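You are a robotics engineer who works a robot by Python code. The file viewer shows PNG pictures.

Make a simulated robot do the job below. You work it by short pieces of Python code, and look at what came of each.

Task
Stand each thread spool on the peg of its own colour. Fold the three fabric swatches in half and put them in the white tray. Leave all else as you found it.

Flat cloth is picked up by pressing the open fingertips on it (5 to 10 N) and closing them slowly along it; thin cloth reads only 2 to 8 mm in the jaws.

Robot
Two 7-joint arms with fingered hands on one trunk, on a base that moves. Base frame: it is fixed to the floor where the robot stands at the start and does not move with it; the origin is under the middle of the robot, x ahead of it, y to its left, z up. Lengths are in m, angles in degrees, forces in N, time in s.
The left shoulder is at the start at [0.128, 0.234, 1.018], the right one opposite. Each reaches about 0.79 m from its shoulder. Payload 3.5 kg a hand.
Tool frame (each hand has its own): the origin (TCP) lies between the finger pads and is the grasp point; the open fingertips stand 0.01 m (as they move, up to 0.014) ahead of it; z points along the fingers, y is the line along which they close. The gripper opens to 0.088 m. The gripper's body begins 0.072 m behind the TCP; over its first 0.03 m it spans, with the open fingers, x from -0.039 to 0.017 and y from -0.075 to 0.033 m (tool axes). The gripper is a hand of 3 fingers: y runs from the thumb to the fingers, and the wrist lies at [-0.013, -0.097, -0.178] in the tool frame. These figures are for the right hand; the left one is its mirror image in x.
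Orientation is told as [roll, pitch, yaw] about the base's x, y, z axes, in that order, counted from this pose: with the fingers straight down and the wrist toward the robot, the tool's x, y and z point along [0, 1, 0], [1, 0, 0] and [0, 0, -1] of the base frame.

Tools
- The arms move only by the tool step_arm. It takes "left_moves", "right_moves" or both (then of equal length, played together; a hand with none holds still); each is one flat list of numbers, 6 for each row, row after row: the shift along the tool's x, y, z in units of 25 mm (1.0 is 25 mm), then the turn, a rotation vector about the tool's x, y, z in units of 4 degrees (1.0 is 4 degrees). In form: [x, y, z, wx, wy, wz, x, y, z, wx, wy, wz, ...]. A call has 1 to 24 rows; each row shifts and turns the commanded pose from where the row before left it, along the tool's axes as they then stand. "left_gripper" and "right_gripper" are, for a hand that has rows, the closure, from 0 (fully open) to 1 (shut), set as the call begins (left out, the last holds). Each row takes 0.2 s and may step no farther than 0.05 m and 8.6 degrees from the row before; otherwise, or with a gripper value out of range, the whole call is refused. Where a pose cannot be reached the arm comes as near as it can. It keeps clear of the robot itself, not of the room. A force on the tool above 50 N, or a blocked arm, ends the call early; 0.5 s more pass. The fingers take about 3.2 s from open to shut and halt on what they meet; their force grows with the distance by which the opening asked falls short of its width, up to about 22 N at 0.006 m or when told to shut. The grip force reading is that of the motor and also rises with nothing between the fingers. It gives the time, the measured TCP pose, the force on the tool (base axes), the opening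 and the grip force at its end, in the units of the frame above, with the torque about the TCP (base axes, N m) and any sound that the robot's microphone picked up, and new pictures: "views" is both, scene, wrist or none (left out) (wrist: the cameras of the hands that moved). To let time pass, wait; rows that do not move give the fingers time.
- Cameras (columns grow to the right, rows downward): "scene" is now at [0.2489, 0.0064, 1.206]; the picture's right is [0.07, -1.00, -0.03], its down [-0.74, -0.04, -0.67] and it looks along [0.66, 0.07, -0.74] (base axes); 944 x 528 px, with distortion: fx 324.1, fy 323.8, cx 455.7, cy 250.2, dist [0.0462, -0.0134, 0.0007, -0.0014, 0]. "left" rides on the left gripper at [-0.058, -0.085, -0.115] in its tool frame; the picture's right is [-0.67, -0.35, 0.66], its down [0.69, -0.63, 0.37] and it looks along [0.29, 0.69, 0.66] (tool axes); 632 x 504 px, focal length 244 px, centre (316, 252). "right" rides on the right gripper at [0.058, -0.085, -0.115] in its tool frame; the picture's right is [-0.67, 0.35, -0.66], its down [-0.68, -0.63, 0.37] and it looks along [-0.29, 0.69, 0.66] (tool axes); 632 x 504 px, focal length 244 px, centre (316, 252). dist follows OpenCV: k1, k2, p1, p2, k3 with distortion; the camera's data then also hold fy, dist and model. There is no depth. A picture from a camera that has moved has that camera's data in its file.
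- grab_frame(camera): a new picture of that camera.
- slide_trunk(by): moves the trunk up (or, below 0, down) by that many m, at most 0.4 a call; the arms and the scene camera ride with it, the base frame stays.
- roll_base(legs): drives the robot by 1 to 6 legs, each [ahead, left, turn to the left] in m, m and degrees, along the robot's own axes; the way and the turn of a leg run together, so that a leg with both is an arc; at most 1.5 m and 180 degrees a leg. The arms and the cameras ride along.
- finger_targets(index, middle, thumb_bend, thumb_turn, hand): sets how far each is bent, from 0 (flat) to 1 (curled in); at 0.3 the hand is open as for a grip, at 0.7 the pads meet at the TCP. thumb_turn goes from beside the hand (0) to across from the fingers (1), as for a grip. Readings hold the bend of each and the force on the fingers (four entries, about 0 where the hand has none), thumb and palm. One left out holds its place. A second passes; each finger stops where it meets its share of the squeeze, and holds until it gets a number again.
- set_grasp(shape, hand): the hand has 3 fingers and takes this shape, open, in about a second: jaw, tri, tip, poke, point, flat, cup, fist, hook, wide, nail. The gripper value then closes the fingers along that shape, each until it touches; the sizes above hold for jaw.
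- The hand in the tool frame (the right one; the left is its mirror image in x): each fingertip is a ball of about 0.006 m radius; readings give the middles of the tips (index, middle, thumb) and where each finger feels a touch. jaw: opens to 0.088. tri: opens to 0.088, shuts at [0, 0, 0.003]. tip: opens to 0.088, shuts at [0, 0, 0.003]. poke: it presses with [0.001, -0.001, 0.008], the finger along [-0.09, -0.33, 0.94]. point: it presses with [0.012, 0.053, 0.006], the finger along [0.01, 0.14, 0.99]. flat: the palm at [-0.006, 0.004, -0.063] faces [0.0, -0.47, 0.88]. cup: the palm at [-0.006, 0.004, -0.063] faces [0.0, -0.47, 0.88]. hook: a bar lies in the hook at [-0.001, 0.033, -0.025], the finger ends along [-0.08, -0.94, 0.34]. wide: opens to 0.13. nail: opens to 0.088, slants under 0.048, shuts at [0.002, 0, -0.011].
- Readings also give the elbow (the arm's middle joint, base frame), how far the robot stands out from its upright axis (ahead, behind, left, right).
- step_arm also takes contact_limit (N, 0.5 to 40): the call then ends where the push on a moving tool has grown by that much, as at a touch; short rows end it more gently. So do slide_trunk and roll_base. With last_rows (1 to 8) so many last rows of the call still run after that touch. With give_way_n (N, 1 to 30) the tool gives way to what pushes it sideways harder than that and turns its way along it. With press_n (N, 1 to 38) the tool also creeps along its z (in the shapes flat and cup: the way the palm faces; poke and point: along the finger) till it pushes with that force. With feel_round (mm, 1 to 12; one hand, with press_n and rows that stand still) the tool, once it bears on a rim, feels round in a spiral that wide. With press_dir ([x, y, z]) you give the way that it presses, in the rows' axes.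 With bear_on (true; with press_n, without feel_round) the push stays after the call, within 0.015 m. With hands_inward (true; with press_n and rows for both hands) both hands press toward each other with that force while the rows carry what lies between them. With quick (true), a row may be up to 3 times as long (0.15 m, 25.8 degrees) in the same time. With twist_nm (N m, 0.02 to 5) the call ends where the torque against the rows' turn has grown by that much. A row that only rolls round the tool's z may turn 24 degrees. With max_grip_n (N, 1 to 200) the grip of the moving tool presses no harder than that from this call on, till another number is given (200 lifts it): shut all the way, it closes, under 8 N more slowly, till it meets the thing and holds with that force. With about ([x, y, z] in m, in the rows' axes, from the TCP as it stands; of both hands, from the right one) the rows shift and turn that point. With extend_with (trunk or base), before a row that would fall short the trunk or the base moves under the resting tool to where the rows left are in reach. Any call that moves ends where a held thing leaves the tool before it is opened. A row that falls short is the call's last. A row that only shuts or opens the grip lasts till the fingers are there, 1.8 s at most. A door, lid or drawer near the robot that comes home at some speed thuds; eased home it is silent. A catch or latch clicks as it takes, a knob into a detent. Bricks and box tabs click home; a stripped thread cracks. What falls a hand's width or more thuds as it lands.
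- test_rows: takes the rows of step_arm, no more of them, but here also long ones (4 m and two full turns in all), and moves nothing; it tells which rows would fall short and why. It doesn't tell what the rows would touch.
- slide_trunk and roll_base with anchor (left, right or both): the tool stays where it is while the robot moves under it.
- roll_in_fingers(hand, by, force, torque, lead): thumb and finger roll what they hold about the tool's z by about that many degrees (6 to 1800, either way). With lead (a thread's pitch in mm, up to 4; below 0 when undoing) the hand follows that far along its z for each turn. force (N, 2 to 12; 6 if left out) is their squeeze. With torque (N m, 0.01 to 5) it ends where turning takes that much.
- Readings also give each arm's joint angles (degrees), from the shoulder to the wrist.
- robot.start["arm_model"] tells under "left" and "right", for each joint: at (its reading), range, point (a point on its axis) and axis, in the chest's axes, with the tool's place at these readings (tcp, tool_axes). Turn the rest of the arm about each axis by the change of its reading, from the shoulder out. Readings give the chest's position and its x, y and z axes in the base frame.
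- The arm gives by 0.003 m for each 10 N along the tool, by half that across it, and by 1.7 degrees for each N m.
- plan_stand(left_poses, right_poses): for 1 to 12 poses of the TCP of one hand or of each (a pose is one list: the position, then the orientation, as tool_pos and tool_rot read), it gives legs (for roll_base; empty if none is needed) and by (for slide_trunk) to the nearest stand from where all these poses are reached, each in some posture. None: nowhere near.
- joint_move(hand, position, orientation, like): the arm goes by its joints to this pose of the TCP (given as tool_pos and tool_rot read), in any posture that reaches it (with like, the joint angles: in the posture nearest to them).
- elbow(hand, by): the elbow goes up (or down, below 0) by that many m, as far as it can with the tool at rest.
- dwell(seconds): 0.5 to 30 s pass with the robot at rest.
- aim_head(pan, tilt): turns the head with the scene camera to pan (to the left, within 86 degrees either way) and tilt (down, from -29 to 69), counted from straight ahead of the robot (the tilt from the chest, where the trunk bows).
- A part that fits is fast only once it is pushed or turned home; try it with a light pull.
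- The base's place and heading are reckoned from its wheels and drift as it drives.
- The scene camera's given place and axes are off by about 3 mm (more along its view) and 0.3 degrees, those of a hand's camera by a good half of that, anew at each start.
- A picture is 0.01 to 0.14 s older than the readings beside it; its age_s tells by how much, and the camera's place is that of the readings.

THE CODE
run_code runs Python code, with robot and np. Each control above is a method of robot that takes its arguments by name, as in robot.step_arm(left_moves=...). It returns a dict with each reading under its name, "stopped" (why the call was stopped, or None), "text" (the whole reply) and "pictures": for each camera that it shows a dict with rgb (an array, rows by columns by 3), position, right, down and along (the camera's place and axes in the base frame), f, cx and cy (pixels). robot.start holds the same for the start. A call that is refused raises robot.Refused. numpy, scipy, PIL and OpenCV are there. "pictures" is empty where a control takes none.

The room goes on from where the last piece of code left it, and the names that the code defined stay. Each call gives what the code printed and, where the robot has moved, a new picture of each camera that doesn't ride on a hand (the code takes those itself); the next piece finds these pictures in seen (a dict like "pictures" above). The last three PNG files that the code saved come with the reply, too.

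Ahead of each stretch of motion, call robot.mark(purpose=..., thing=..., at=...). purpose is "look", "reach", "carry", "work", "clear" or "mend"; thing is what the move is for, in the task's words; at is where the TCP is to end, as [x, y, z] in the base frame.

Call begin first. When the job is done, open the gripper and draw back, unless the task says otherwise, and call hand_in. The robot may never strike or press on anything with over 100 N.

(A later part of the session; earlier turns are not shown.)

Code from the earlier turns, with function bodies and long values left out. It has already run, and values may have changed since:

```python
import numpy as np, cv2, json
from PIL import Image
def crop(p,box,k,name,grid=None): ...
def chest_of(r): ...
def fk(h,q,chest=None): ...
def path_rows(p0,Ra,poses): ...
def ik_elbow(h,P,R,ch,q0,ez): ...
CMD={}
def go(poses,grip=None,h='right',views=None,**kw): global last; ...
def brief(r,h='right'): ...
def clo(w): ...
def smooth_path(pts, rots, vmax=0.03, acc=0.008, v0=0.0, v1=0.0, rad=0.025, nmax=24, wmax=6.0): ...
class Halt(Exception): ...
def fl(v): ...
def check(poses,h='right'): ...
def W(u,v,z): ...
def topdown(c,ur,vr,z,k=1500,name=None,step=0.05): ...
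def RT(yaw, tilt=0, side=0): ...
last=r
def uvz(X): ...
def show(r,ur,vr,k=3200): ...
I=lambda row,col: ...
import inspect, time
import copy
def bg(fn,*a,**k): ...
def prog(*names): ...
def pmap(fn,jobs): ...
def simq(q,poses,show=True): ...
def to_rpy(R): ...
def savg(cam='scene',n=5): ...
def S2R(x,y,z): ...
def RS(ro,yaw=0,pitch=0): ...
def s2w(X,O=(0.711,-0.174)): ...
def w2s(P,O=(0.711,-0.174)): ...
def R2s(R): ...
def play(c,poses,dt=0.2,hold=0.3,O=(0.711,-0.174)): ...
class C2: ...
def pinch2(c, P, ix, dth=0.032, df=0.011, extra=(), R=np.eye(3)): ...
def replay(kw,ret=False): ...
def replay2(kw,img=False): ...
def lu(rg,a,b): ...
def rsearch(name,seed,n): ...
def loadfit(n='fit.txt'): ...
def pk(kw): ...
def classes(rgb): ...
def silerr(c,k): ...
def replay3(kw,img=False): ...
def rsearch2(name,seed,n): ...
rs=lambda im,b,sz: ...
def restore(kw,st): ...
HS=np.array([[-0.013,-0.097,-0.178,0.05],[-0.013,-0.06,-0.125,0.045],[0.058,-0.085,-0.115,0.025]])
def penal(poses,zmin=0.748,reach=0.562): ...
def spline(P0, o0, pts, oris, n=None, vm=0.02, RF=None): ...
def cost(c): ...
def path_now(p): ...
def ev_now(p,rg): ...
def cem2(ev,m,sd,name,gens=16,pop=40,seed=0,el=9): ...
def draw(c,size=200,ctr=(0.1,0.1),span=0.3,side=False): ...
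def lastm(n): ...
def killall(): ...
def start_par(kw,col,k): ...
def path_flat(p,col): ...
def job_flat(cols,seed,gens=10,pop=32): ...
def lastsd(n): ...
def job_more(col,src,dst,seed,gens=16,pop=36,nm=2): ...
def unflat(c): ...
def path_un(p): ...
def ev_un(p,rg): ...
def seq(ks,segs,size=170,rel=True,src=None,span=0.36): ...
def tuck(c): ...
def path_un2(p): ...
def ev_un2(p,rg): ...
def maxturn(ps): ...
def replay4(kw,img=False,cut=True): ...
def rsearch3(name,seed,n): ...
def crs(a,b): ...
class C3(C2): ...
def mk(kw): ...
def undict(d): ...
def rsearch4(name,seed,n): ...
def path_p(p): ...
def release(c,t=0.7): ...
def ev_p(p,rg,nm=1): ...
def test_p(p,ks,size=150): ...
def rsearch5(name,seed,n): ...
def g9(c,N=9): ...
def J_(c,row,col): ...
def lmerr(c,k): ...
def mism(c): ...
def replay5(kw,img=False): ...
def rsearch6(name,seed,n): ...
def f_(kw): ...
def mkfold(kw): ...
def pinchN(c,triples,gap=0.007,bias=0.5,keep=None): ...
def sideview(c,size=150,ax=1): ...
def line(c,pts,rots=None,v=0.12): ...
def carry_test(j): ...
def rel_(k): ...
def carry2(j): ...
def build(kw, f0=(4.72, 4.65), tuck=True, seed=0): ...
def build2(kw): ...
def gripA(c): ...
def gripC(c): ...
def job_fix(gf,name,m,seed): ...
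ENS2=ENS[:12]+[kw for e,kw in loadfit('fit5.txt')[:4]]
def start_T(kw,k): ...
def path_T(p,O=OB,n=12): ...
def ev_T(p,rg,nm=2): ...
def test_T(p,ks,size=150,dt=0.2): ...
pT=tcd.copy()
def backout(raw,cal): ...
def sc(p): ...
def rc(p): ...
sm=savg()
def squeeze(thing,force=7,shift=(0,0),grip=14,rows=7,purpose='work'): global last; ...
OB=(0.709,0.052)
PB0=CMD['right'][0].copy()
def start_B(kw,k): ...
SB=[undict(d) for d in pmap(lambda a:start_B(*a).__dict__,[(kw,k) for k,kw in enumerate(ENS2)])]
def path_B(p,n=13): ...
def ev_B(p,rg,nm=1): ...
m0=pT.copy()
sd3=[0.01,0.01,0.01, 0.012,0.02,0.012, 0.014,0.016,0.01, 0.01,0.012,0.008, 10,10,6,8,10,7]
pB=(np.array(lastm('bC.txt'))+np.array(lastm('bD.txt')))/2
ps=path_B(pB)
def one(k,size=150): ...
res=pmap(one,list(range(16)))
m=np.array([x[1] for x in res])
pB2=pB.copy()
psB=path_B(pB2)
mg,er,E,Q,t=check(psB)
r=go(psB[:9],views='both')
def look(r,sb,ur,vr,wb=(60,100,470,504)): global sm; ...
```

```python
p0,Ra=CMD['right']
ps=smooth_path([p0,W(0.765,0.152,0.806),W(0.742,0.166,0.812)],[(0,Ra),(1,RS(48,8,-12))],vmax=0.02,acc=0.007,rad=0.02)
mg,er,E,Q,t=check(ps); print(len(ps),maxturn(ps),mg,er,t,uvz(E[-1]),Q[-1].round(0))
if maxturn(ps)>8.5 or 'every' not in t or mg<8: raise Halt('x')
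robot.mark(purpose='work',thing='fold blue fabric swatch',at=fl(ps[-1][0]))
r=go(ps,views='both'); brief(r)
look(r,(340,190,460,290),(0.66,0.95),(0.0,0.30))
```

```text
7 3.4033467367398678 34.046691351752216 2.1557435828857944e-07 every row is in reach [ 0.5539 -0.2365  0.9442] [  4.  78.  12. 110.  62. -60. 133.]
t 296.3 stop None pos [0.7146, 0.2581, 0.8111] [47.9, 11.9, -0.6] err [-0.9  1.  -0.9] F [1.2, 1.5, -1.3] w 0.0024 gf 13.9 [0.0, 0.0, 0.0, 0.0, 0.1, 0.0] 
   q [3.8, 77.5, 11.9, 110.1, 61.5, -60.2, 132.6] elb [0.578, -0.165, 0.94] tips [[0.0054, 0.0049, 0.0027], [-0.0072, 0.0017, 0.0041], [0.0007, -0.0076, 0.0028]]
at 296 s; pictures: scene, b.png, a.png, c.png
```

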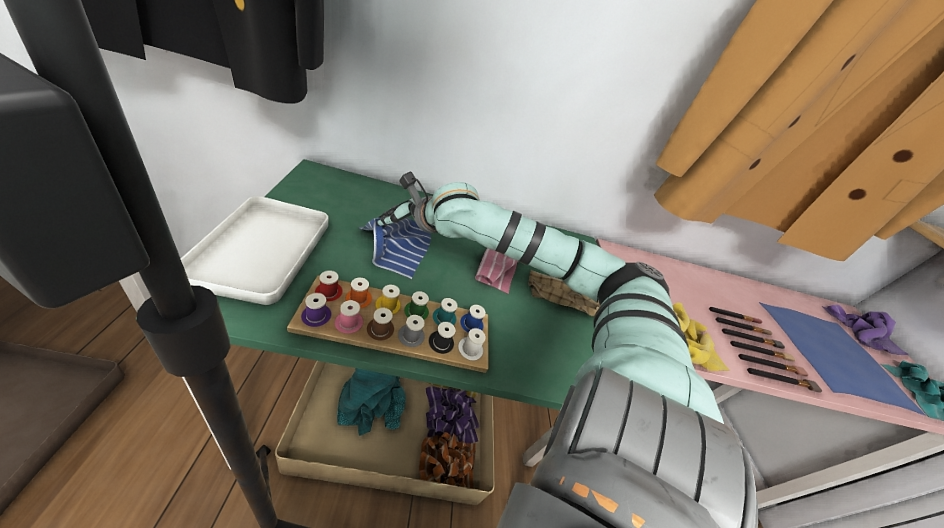

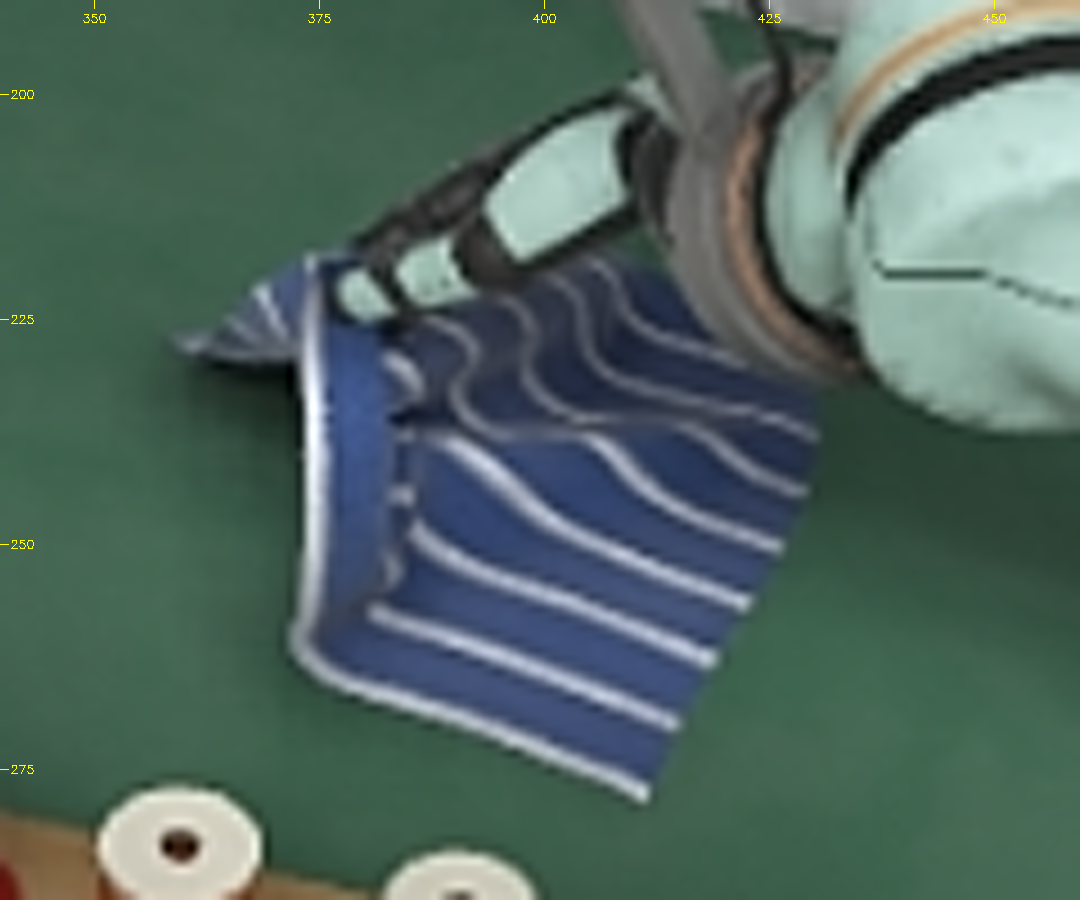

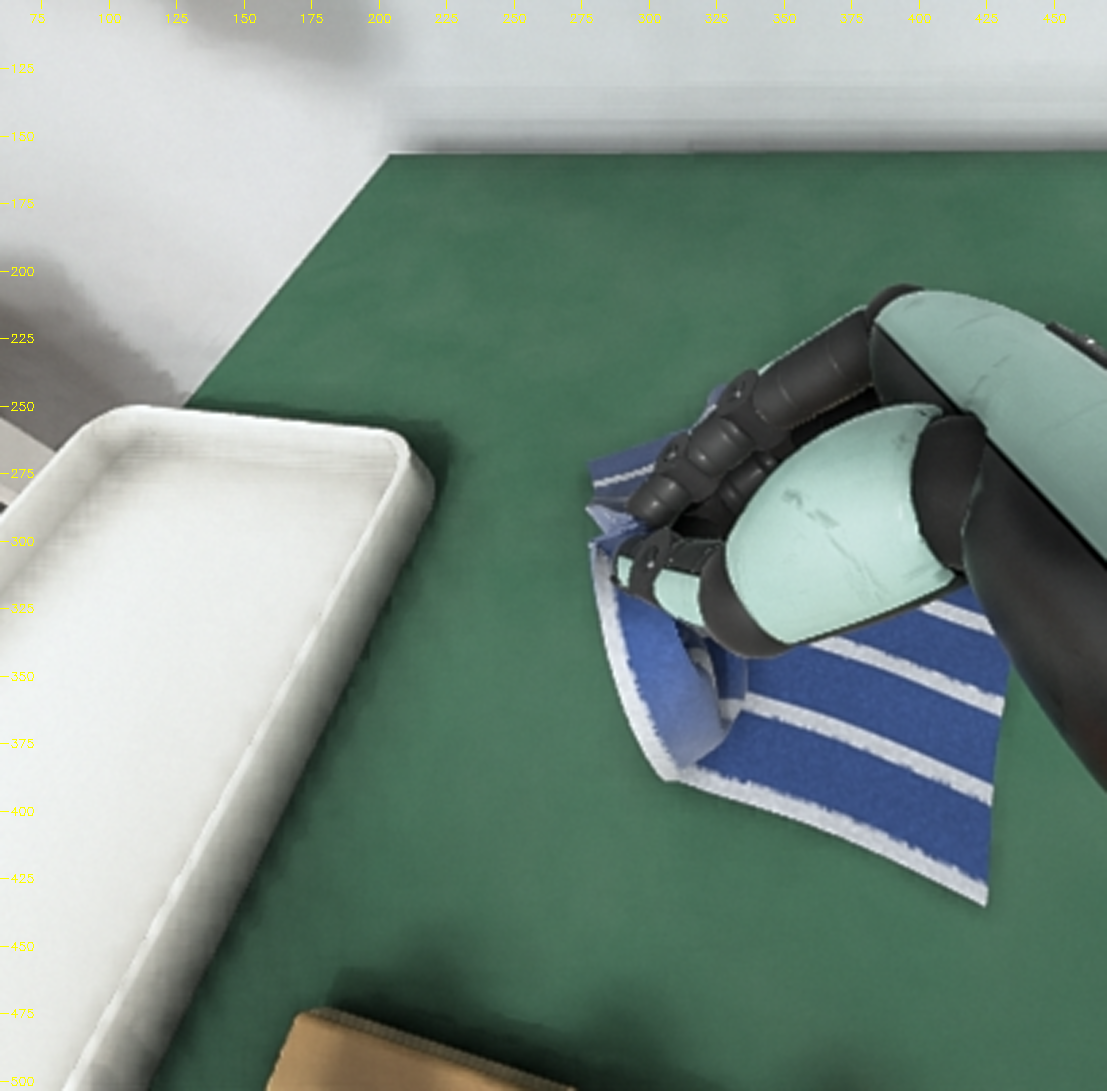

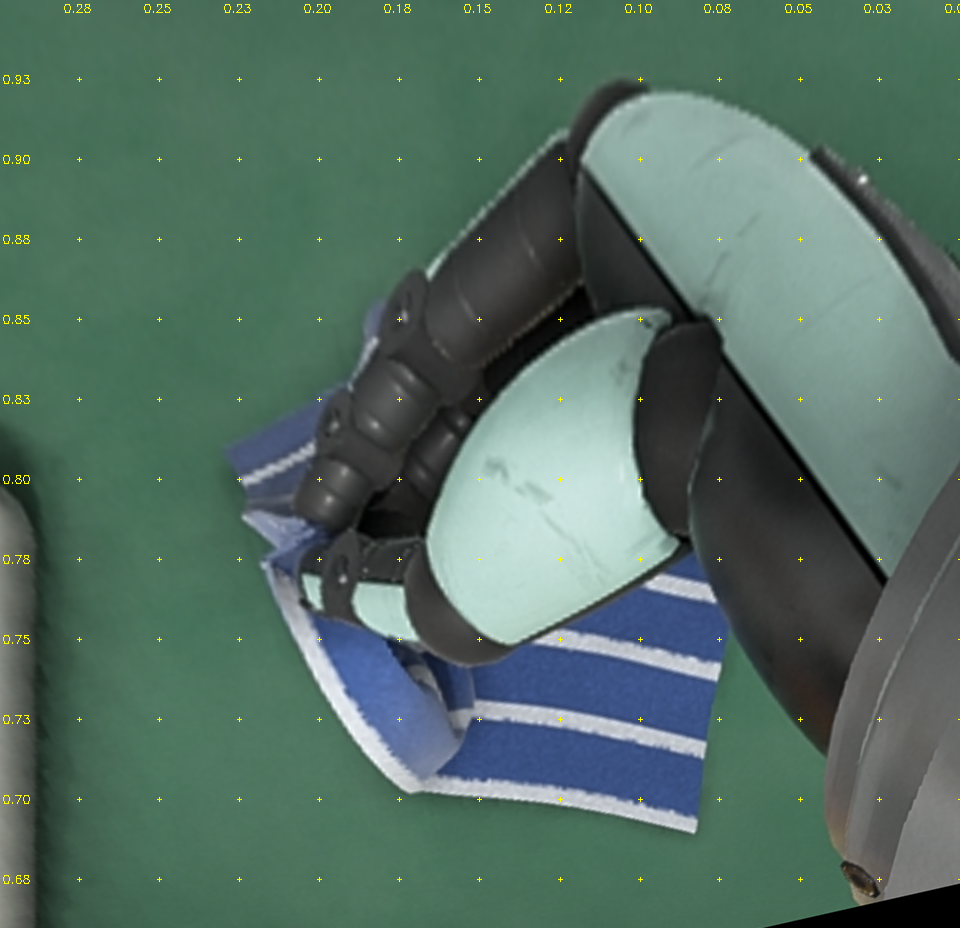

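```python
p0,Ra=CMD['right']
ps=smooth_path([p0,W(0.736,0.125,0.80),W(0.730,0.098,0.763)],[(0,Ra),(1,RS(60,8,-16))],vmax=0.02,acc=0.007,rad=0.04)
mg,er,E,Q,t=check(ps); print(len(ps),maxturn(ps),mg,er,t,uvz(E[-1]),Q[-1].round(0),penal(ps,zmin=0.785),uvz(ps[-1][0]+ps[-1][1]@HS[0,:3]))
if maxturn(ps)>8.5 or 'every' not in t or mg<8 or penal(ps,zmin=0.785)>0.002: raise Halt('x')
robot.mark(purpose='work',thing='fold blue fabric swatch',at=fl(ps[-1][0]))
r=go(ps,views='both'); brief(r)
look(r,(340,190,460,290),(0.66,0.95),(0.0,0.30))
```

```text
8 2.5797388153416176 30.95907094773149 2.3280359393942958e-07 every row is in reach [ 0.4834 -0.2975  0.8848] [-13.  61.  23. 112.  53. -41. 123.] 0.0012051042836126458 [ 0.6365 -0.0511  0.8645]
t 298.3 stop None pos [0.7113, 0.1888, 0.7617] [60.0, 15.9, -0.8] err [-0.8  0.6 -1.3] F [0.6, 0.9, 0.5] w 0.0024 gf 14.0 [0.0, 0.0, 0.0, 0.0, 0.0, 0.0] 
   q [-13.1, 60.3, 22.4, 112.3, 51.8, -41.2, 123.2] elb [0.516, -0.234, 0.882] tips [[0.0054, 0.0049, 0.0027], [-0.0072, 0.0017, 0.0041], [0.0007, -0.0076, 0.0028]]
at 298 s; pictures: scene, b.png, a.png, c.png
```

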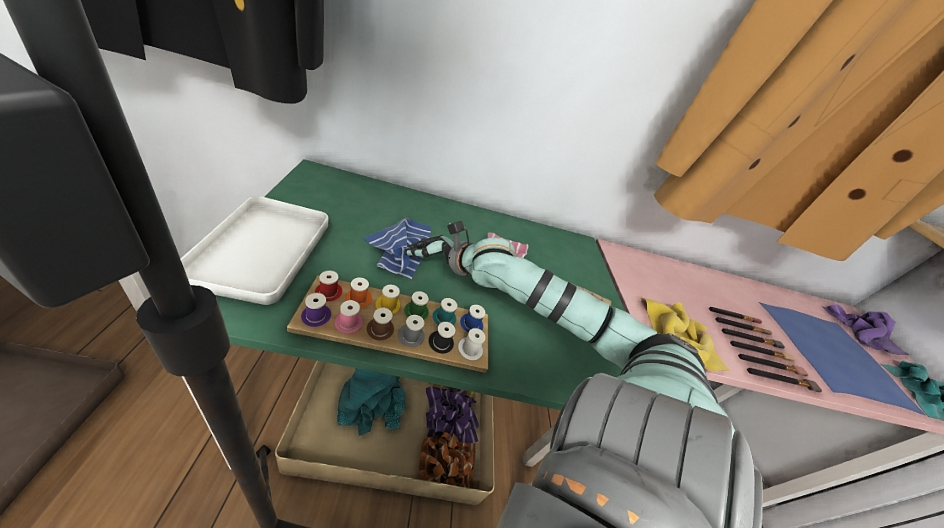

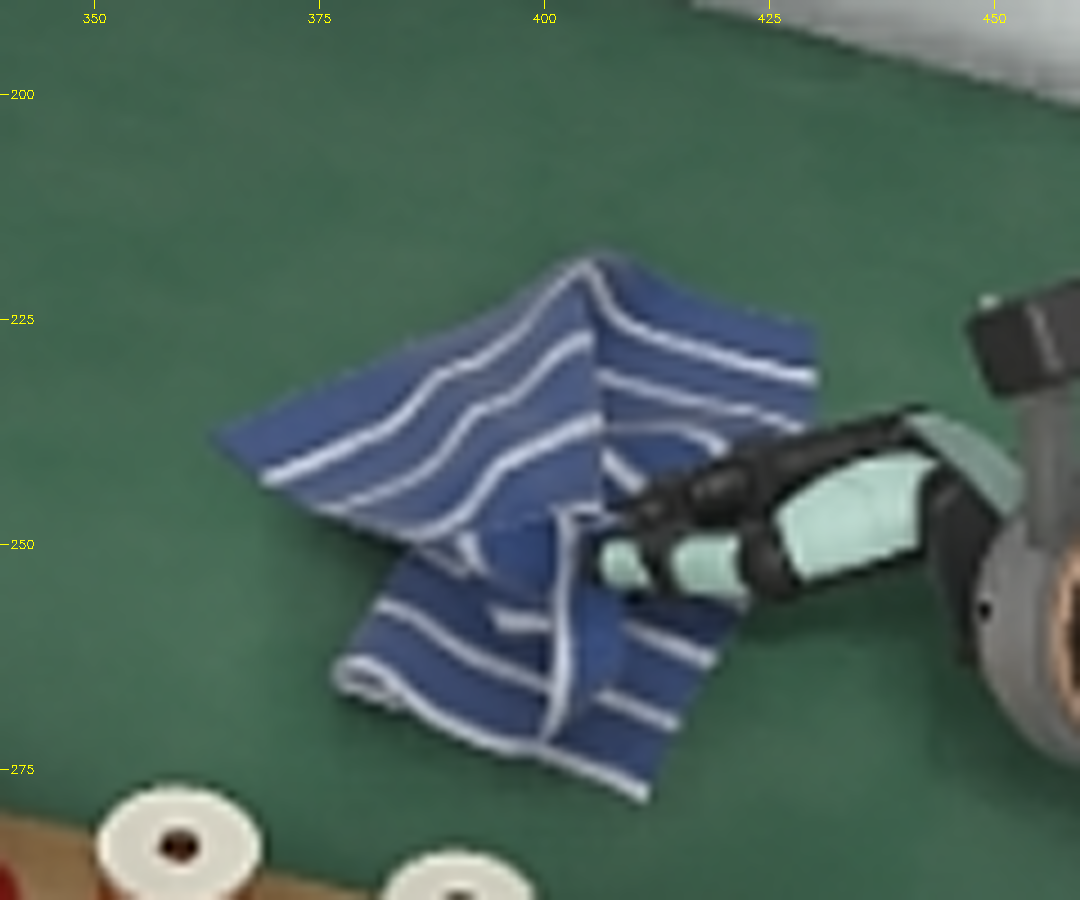

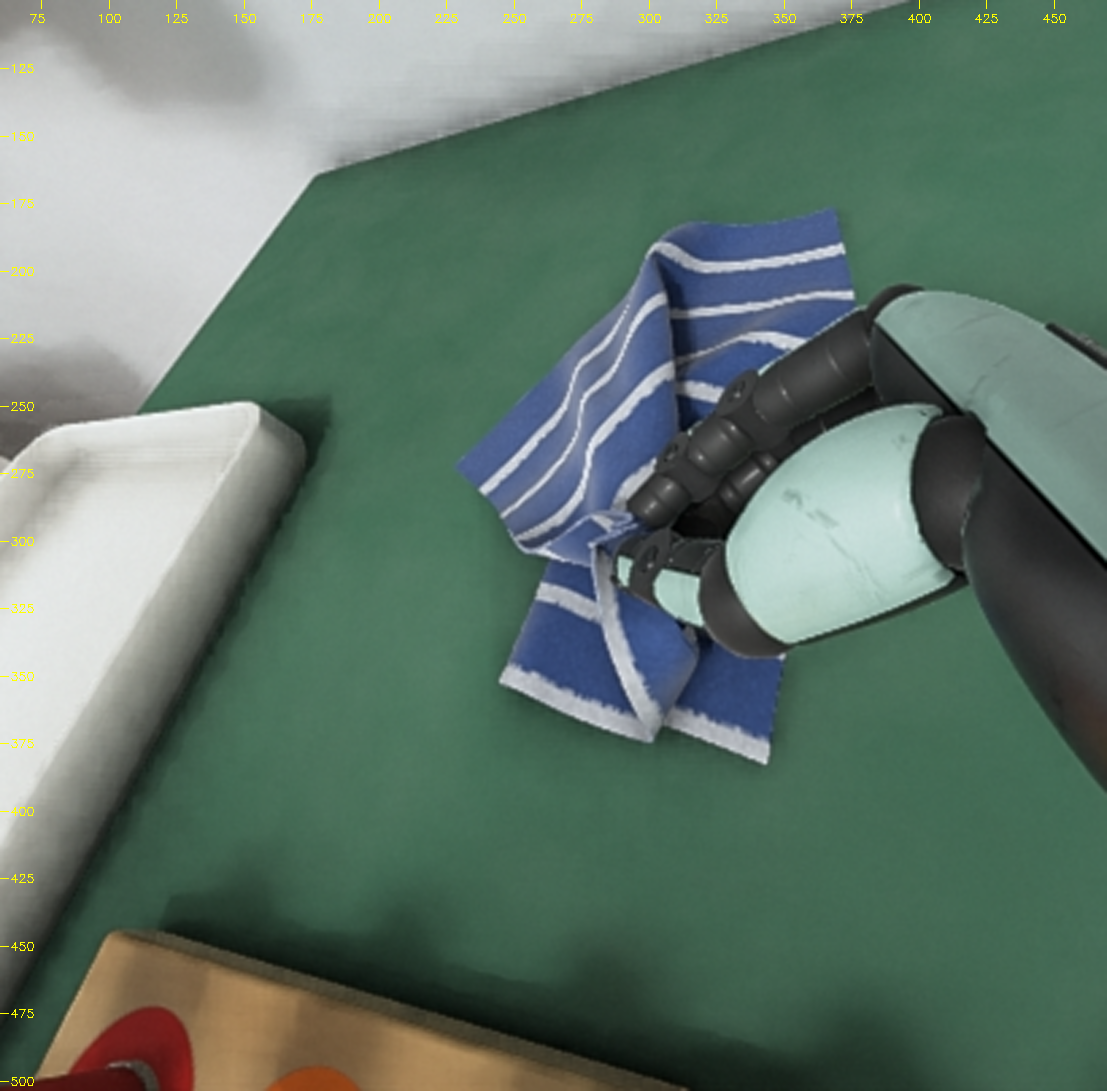

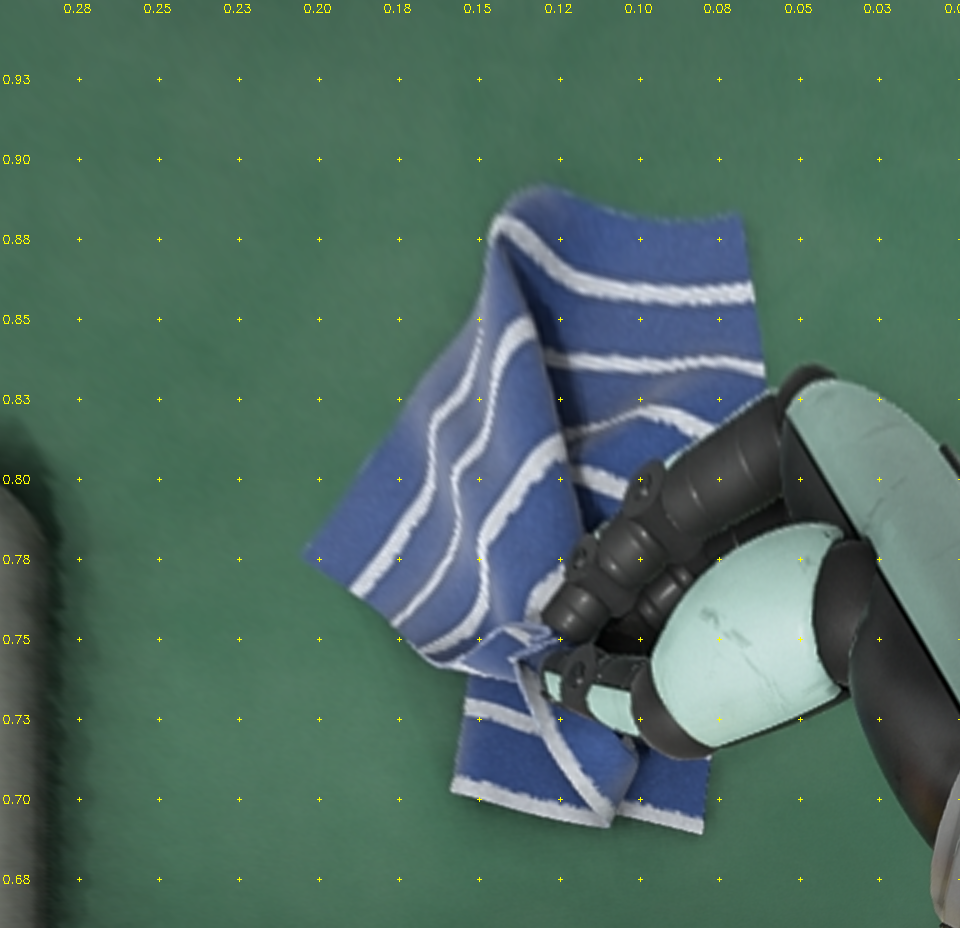

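```python
p0,Ra=CMD['right']; P1=W(0.765,0.178,0.795)
ps=[(p0,Ra)]*3+smooth_path([p0,W(0.728,0.085,0.795),W(0.75,0.14,0.81),P1],[(0,Ra),(0.12,Ra),(1,RT(42))],vmax=0.025,acc=0.007,rad=0.025,wmax=6.5,nmax=21)
mg,er,E,Q,t=check(ps); print(len(ps),maxturn(ps),mg,er,t,uvz(E[-1]),Q[-1].round(0))
if maxturn(ps)>8.5 or 'every' not in t or mg<8: raise Halt('x')
robot.mark(purpose='clear',thing='blue fabric swatch',at=fl(P1))
r=go(ps,grip=clo(0.037),views='both'); brief(r)
look(r,(340,190,460,290),(0.66,0.95),(0.0,0.30))
```

```text
24 7.591854295857634 11.219140923126417 5.45722851470899e-07 every row is in reach [ 0.5574 -0.0823  1.1458] [-38. 136.  17.  88. 104. -19.  51.]
t 304.7 stop None pos [0.737, 0.2722, 0.7945] [0.3, -0.2, 49.1] err [ 0.1  0.3 -0.5] F [1.3, -1.7, -0.1] w 0.0377 gf 0.0 [0.0, 0.1, 0.1, 0.0, 0.0, 0.0] 
   q [-37.5, 135.0, 17.4, 88.1, 102.0, -19.0, 52.1] elb [0.564, -0.015, 1.145] tips [[0.0048, 0.0251, 0.0026], [-0.0096, 0.024, 0.0027], [0.0006, -0.0251, 0.0018]]
at 305 s; pictures: scene, b.png, a.png, c.png
```

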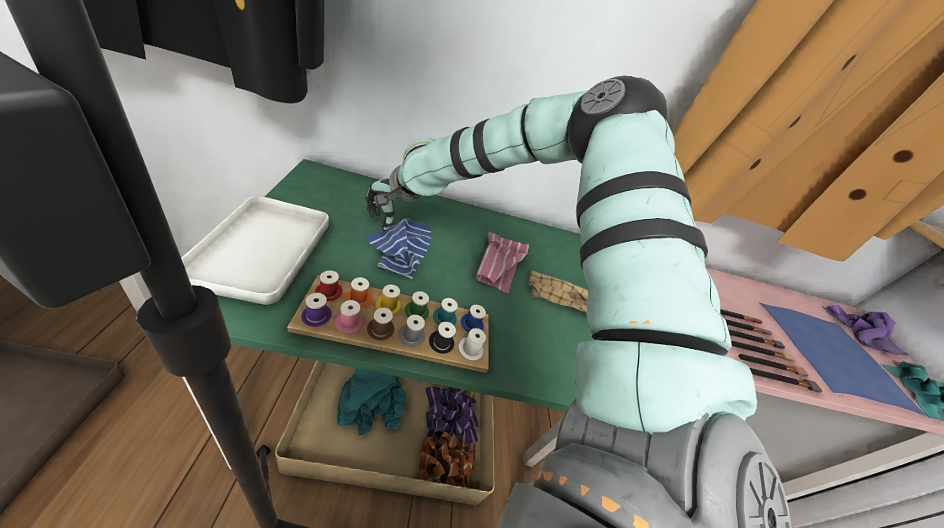

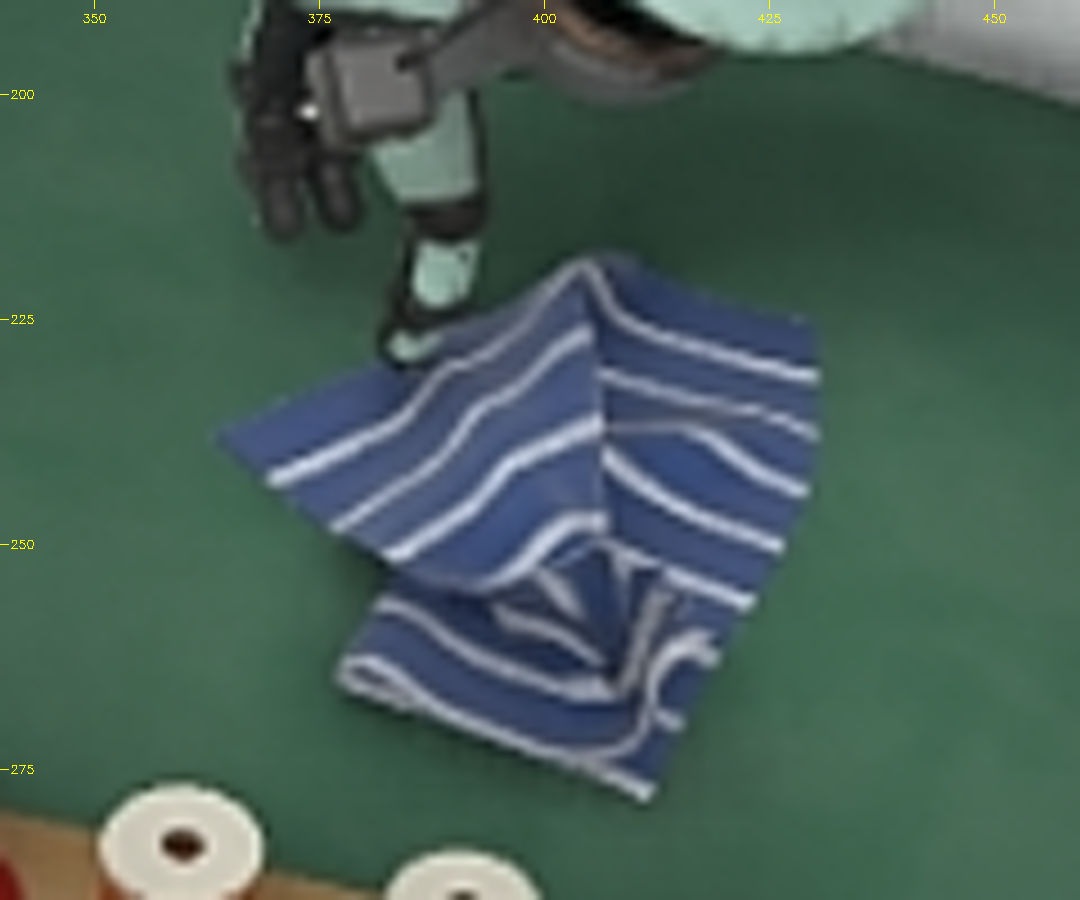

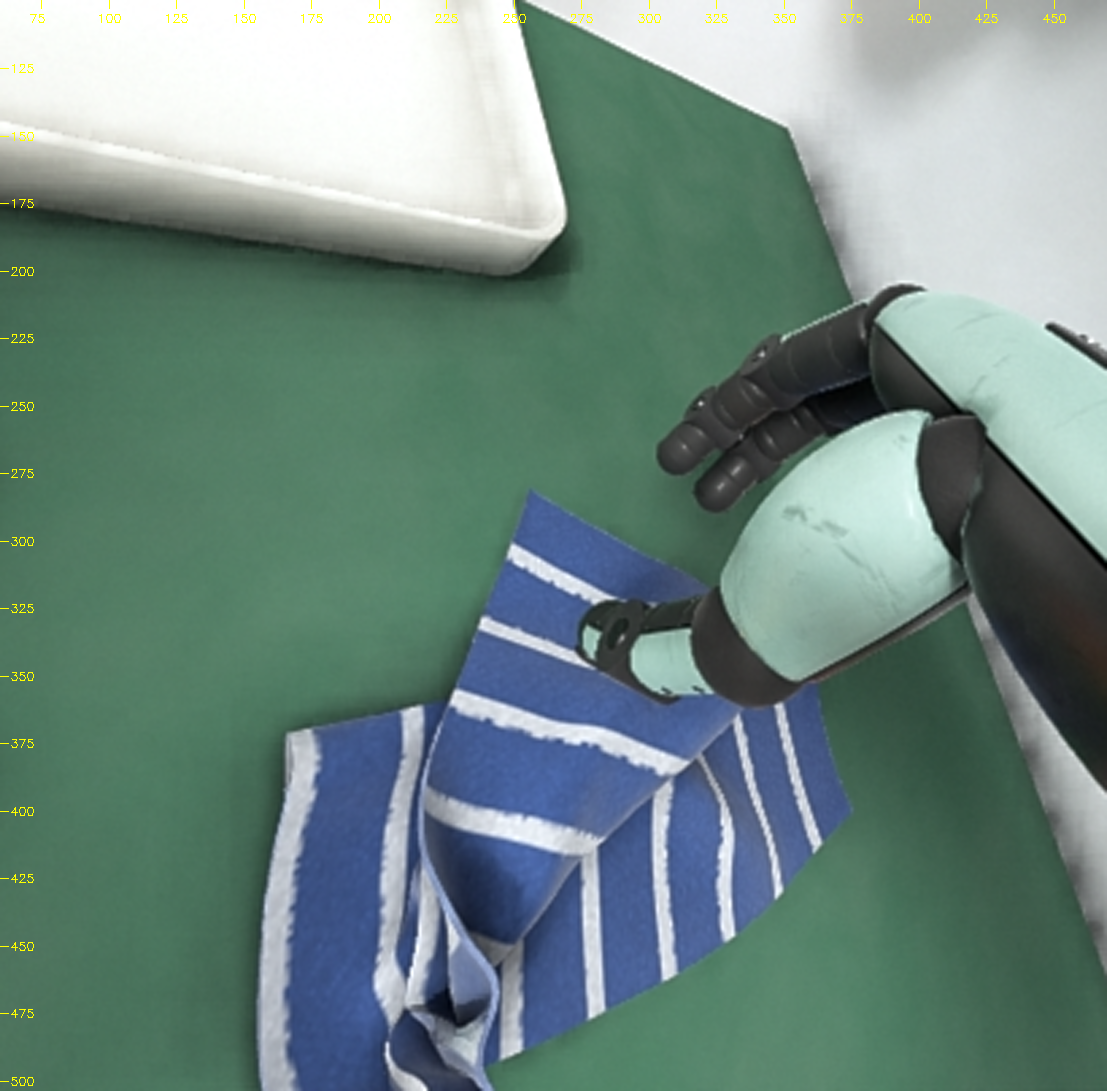

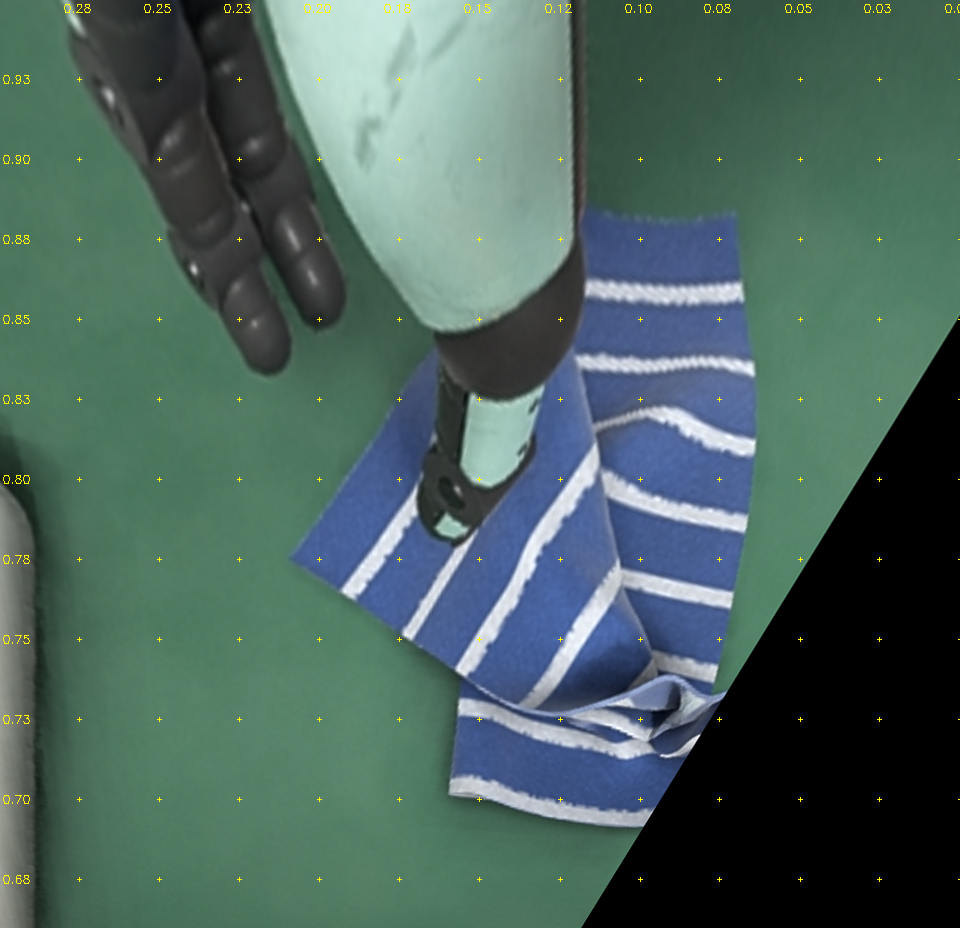

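```python
ch=chest_of(last); q0=np.array(last['right_joint angles']); Pg=W(0.770,0.182,0.729); Rg=RT(55)
fold2=smooth_path([Pg,W(0.80,0.205,0.768),W(0.855,0.195,0.80),W(0.868,0.162,0.812)],[(0,Rg),(0.55,RS(10,-20,0)),(1,RS(35,0,-5))],vmax=0.02,acc=0.006,rad=0.03)
fold3=smooth_path([fold2[-1][0],W(0.866,0.12,0.80),W(0.862,0.095,0.765)],[(0,fold2[-1][1]),(1,RS(58,8,-8))],vmax=0.02,acc=0.007,rad=0.04)
allp=[(W(0.770,0.182,0.76),RT(50)),(Pg,Rg)]+fold2+fold3
print(len(fold2),len(fold3),simq(q0,allp)[1:])
for ez in (1.0,0.95):
    q1,e=ik_elbow('right',*CMD['right'],ch,q0,ez); print(ez,q1.round(0),simq(q1,allp)[1:])
```

```text
[0.77  0.182 0.76 ] elb [ 0.5722 -0.0816  1.1069] [-57. 134.  35.  80. 115. -16.  26.]
    [0.7726 0.184  0.7323] elb [ 0.5753 -0.0693  1.0893] [-65. 136.  38.  75. 135. -12.   3.]
    [0.7852 0.1936 0.7487] elb [ 0.5686 -0.0487  1.1032] [-58. 141.  28.  74. 137. -11.  15.]
    [0.8098 0.2015 0.7724] elb [ 0.5592 -0.0249  1.1145] [-54. 146.  19.  69. 145. -13.  30.]
    [0.8395 0.1967 0.7912] elb [ 0.5631 -0.031   1.1076] [-56. 145.  22.  63. 149. -17.  41.]
    [0.8612 0.1772 0.806 ] elb [ 0.572  -0.0655  1.101 ] [-59. 137.  28.  62. 154. -15.  42.]
    [0.8676 0.1631 0.8116] elb [ 0.5742 -0.085   1.1006] [-59. 134.  29.  64. 156. -13.  43.]
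    [0.8675 0.1513 0.8088] elb [ 0.5758 -0.1029  1.0974] [-61. 130.  32.  67. 156.  -9.  41.]
    [0.8642 0.1107 0.7839] elb [ 0.5761 -0.135   1.0899] [-65. 124.  33.  73. 100.  14.  94.]
    [0.862 0.095 0.765] elb [ 0.5783 -0.0937  1.0851] [-65. 134.  12.  74. 108.  37.  95.]
18 8 (1, np.float64(0.108))
    [0.77  0.182 0.76 ] elb [ 0.5763 -0.0965  1.0941] [-65. 130.  48.  79. 106. -22.  32.]
    [0.7726 0.184  0.7323] elb [ 0.5753 -0.0697  1.0894] [-65. 136.  39.  75. 134. -12.   4.]
    [0.7852 0.1936 0.7487] elb [ 0.5687 -0.0492  1.1029] [-58. 140.  29.  74. 137. -11.  16.]
    [0.8098 0.2015 0.7724] elb [ 0.5593 -0.0248  1.1143] [-54. 146.  19.  69. 144. -13.  31.]
    [0.8395 0.1967 0.7912] elb [ 0.5633 -0.0314  1.1075] [-56. 144.  22.  63. 148. -17.  41.]
    [0.8612 0.1772 0.806 ] elb [ 0.5721 -0.0658  1.1008] [-59. 137.  28.  62. 154. -15.  42.]
    [0.8676 0.1631 0.8116] elb [ 0.5743 -0.0853  1.1005] [-59. 133.  30.  64. 156. -13.  44.]
    [0.8675 0.1513 0.8088] elb [ 0.5758 -0.1031  1.0973] [-61. 130.  32.  67. 156.  -9.  42.]
    [0.8642 0.1107 0.7839] elb [ 0.5761 -0.1349  1.0899] [-65. 124.  33.  73. 100.  14.  94.]
    [0.862 0.095 0.765] elb [ 0.5783 -0.0937  1.0851] [-65. 134.  12.  74. 108.  37.  95.]
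1.0 [-65. 125.  58.  85.  92. -36.  55.] (1, np.float64(0.108))
    [0.77  0.182 0.76 ] elb [ 0.5763 -0.0965  1.0941] [-65. 130.  48.  79. 106. -22.  32.]
    [0.7726 0.184  0.7323] elb [ 0.5753 -0.0697  1.0894] [-65. 136.  39.  75. 134. -12.   4.]
    [0.7852 0.1936 0.7487] elb [ 0.5687 -0.0492  1.1029] [-58. 140.  29.  74. 137. -11.  16.]
    [0.8098 0.2015 0.7724] elb [ 0.5593 -0.0248  1.1143] [-54. 146.  19.  69. 144. -13.  31.]
    [0.8395 0.1967 0.7912] elb [ 0.5633 -0.0314  1.1075] [-56. 144.  22.  63. 148. -17.  41.]
    [0.8612 0.1772 0.806 ] elb [ 0.5721 -0.0658  1.1008] [-59. 137.  28.  62. 154. -15.  42.]
    [0.8676 0.1631 0.8116] elb [ 0.5743 -0.0853  1.1005] [-59. 133.  30.  64. 156. -13.  44.]
    [0.8675 0.1513 0.8088] elb [ 0.5758 -0.1031  1.0973] [-61. 130.  32.  67. 156.  -9.  42.]
    [0.8642 0.1107 0.7839] elb [ 0.5761 -0.1349  1.0899] [-65. 124.  33.  73. 100.  14.  94.]
    [0.862 0.095 0.765] elb [ 0.5783 -0.0937  1.0851] [-65. 134.  12.  74. 108.  37.  95.]
0.95 [-65. 125.  58.  85.  92. -36.  55.] (1, np.float64(0.108))
at 305 s; pictures: none, as the robot has not moved
```

```python
Ph=W(0.770,0.182,0.80)
for ez in (0.93,0.98,1.03):
    q1,e=ik_elbow('right',Ph,Rg,ch,np.array([40,75,-20,90,70,-60,70.]),ez); print(ez,q1.round(0),round(e,4),simq(q1,allp,show=(ez==0.93))[1:])
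    print('   tcp',[np.round(uvz(fk('right',q0+(q1-q0)*t_,ch)[0]),2).tolist() for t_ in (0.2,0.4,0.6,0.8)])
    print('   elb',[np.round(uvz(fk('right',q0+(q1-q0)*t_,ch)[2][3]),2).tolist() for t_ in (0.2,0.4,0.6,0.8,1)])
print(robot.test_rows(right_moves=path_rows(*CMD['right'],[allp[1],fold2[-1],fold3[-1]]))['text'])
```

```text
[0.77  0.182 0.76 ] elb [ 0.5775 -0.1498  0.9104] [ 32.  71.  -4.  87.  79. -73.  39.]
    [0.7726 0.184  0.7323] elb [ 0.5727 -0.1454  0.8949] [ 31.  67.  -5.  84.  79. -69.  31.]
    [0.7852 0.1936 0.7487] elb [ 0.5767 -0.1334  0.899 ] [ 35.  67.  -5.  82.  76. -72.  43.]
    [0.8098 0.2015 0.7724] elb [ 0.5823 -0.1139  0.9062] [ 41.  67.  -6.  78.  72. -77.  60.]
    [0.8395 0.1967 0.7912] elb [ 0.5844 -0.1075  0.9105] [ 43.  67.  -4.  73.  71. -77.  70.]
    [0.8612 0.1772 0.806 ] elb [ 0.5814 -0.1267  0.9085] [ 38.  68.   3.  72.  73. -72.  77.]
    [0.8676 0.1631 0.8116] elb [ 0.5775 -0.1419  0.9054] [ 33.  68.   8.  73.  74. -69.  81.]
    [0.8675 0.1513 0.8088] elb [ 0.5715 -0.1571  0.899 ] [ 29.  68.  11.  75.  74. -66.  82.]
    [0.8642 0.1107 0.7839] elb [ 0.5388 -0.1999  0.8627] [ 15.  61.  22.  80.  72. -52.  82.]
    [0.862 0.095 0.765] elb [ 0.5191 -0.2095  0.84  ] [ 11.  55.  26.  80.  71. -44.  80.]
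0.93 [ 34.  74.  -2.  87.  88. -77.  33.] 0.0 (57, np.float64(0.0))
   tcp [[0.81, 0.13, 0.84], [0.82, 0.09, 0.86], [0.82, 0.09, 0.84], [0.8, 0.12, 0.81]]
   elb [[0.56, -0.15, 1.14], [0.56, -0.19, 1.1], [0.57, -0.21, 1.04], [0.58, -0.2, 0.98], [0.58, -0.15, 0.93]]
0.98 [ 37.  85. -17.  88.  93. -63.  33.] 0.0 (56, np.float64(0.0))
   tcp [[0.8, 0.13, 0.84], [0.82, 0.1, 0.85], [0.82, 0.09, 0.84], [0.8, 0.12, 0.81]]
   elb [[0.56, -0.14, 1.14], [0.56, -0.18, 1.12], [0.57, -0.2, 1.07], [0.58, -0.19, 1.02], [0.59, -0.16, 0.98]]
1.03 [ 51.  94. -42.  88.  97. -50.  32.] 0.0 (48, np.float64(0.0))
   tcp [[0.81, 0.13, 0.85], [0.83, 0.09, 0.86], [0.83, 0.09, 0.84], [0.81, 0.12, 0.81]]
   elb [[0.56, -0.14, 1.15], [0.56, -0.18, 1.13], [0.56, -0.19, 1.1], [0.58, -0.19, 1.06], [0.59, -0.15, 1.03]]
right hand would fall short: row 3 (row 3: joint 1, 5 at its end (1 is at the shoulder); short by 0.055 m and 17.0 degrees; another posture of the arm reaches the last pose; with extend_with the robot looks for a place from which the rows are in reach)
right fingertips at the last pose, as now bent (base frame): [[0.868, 0.207, 0.764], [0.865, 0.199, 0.751], [0.818, 0.204, 0.767]]
at 305 s; pictures: scene
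```

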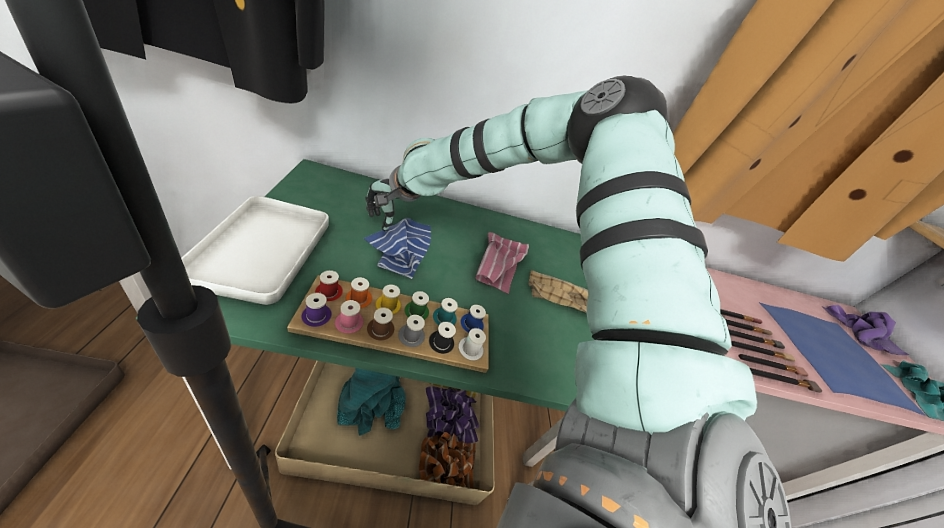

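```python
def jmove(P,R,ez,seed=None,zmin=0.755):
    global last
    ch=chest_of(last); q0=np.array(last['right_joint angles']); q,e=ik_elbow('right',P,R,ch,q0 if seed is None else np.array(seed,float),ez)
    zs=[fk('right',q0+(q-q0)*t_,ch)[0][2] for t_ in np.linspace(0,1,15)]
    if e>0.002 or min(zs)<zmin: raise Halt('ik %.3f %.3f'%(e,min(zs)))
    r=robot.joint_move(hand='right',position=fl(P),orientation=to_rpy(R),like=[float(x) for x in q]); last=r; CMD['right']=(np.array(P),R); return r
robot.mark(purpose='reach',thing='blue fabric swatch',at=fl(Pg))
r=jmove(W(0.770,0.182,0.768),Rg,0.935,seed=[34,74,-2,87,88,-77,33]); brief(r)
r=go([(W(0.770,0.182,z),Rg) for z in (0.755,0.743,0.735)],grip=clo(0.028),views='both'); brief(r)
show(r,(0.70,0.84),(0.11,0.25),k=5500)
```

```text
t 306.9 stop None pos [0.741, 0.276, 0.7678] [-0.1, -0.2, 62.1] err [-0.3 -0.5 -0.2] F [-0.3, -0.5, -0.2] w 0.0377 gf 0.1 [0.0, 0.1, 0.0, 0.1, 0.1, 0.0] 
   q [31.6, 77.2, -9.0, 87.7, 86.1, -66.2, 32.6] elb [0.599, -0.087, 0.941] tips [[0.0048, 0.0251, 0.0026], [-0.0096, 0.024, 0.0027], [0.0006, -0.0251, 0.0018]]
t 308.6 stop None pos [0.7413, 0.2763, 0.7353] [-0.1, 0.0, 62.1] err [-0.  -0.2  0.3] F [0.2, 0.9, -0.2] w 0.0283 gf 0.0 [0.1, 0.0, 0.0, 0.0, 0.0, 0.0] 
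   q [30.9, 73.9, -10.4, 85.7, 82.4, -63.1, 30.7] elb [0.594, -0.084, 0.923] tips [[0.005, 0.0207, 0.0026], [-0.0085, 0.0203, 0.0029], [0.0003, -0.0217, 0.0035]]
at 309 s; pictures: scene, c.png, b.png, a.png
```

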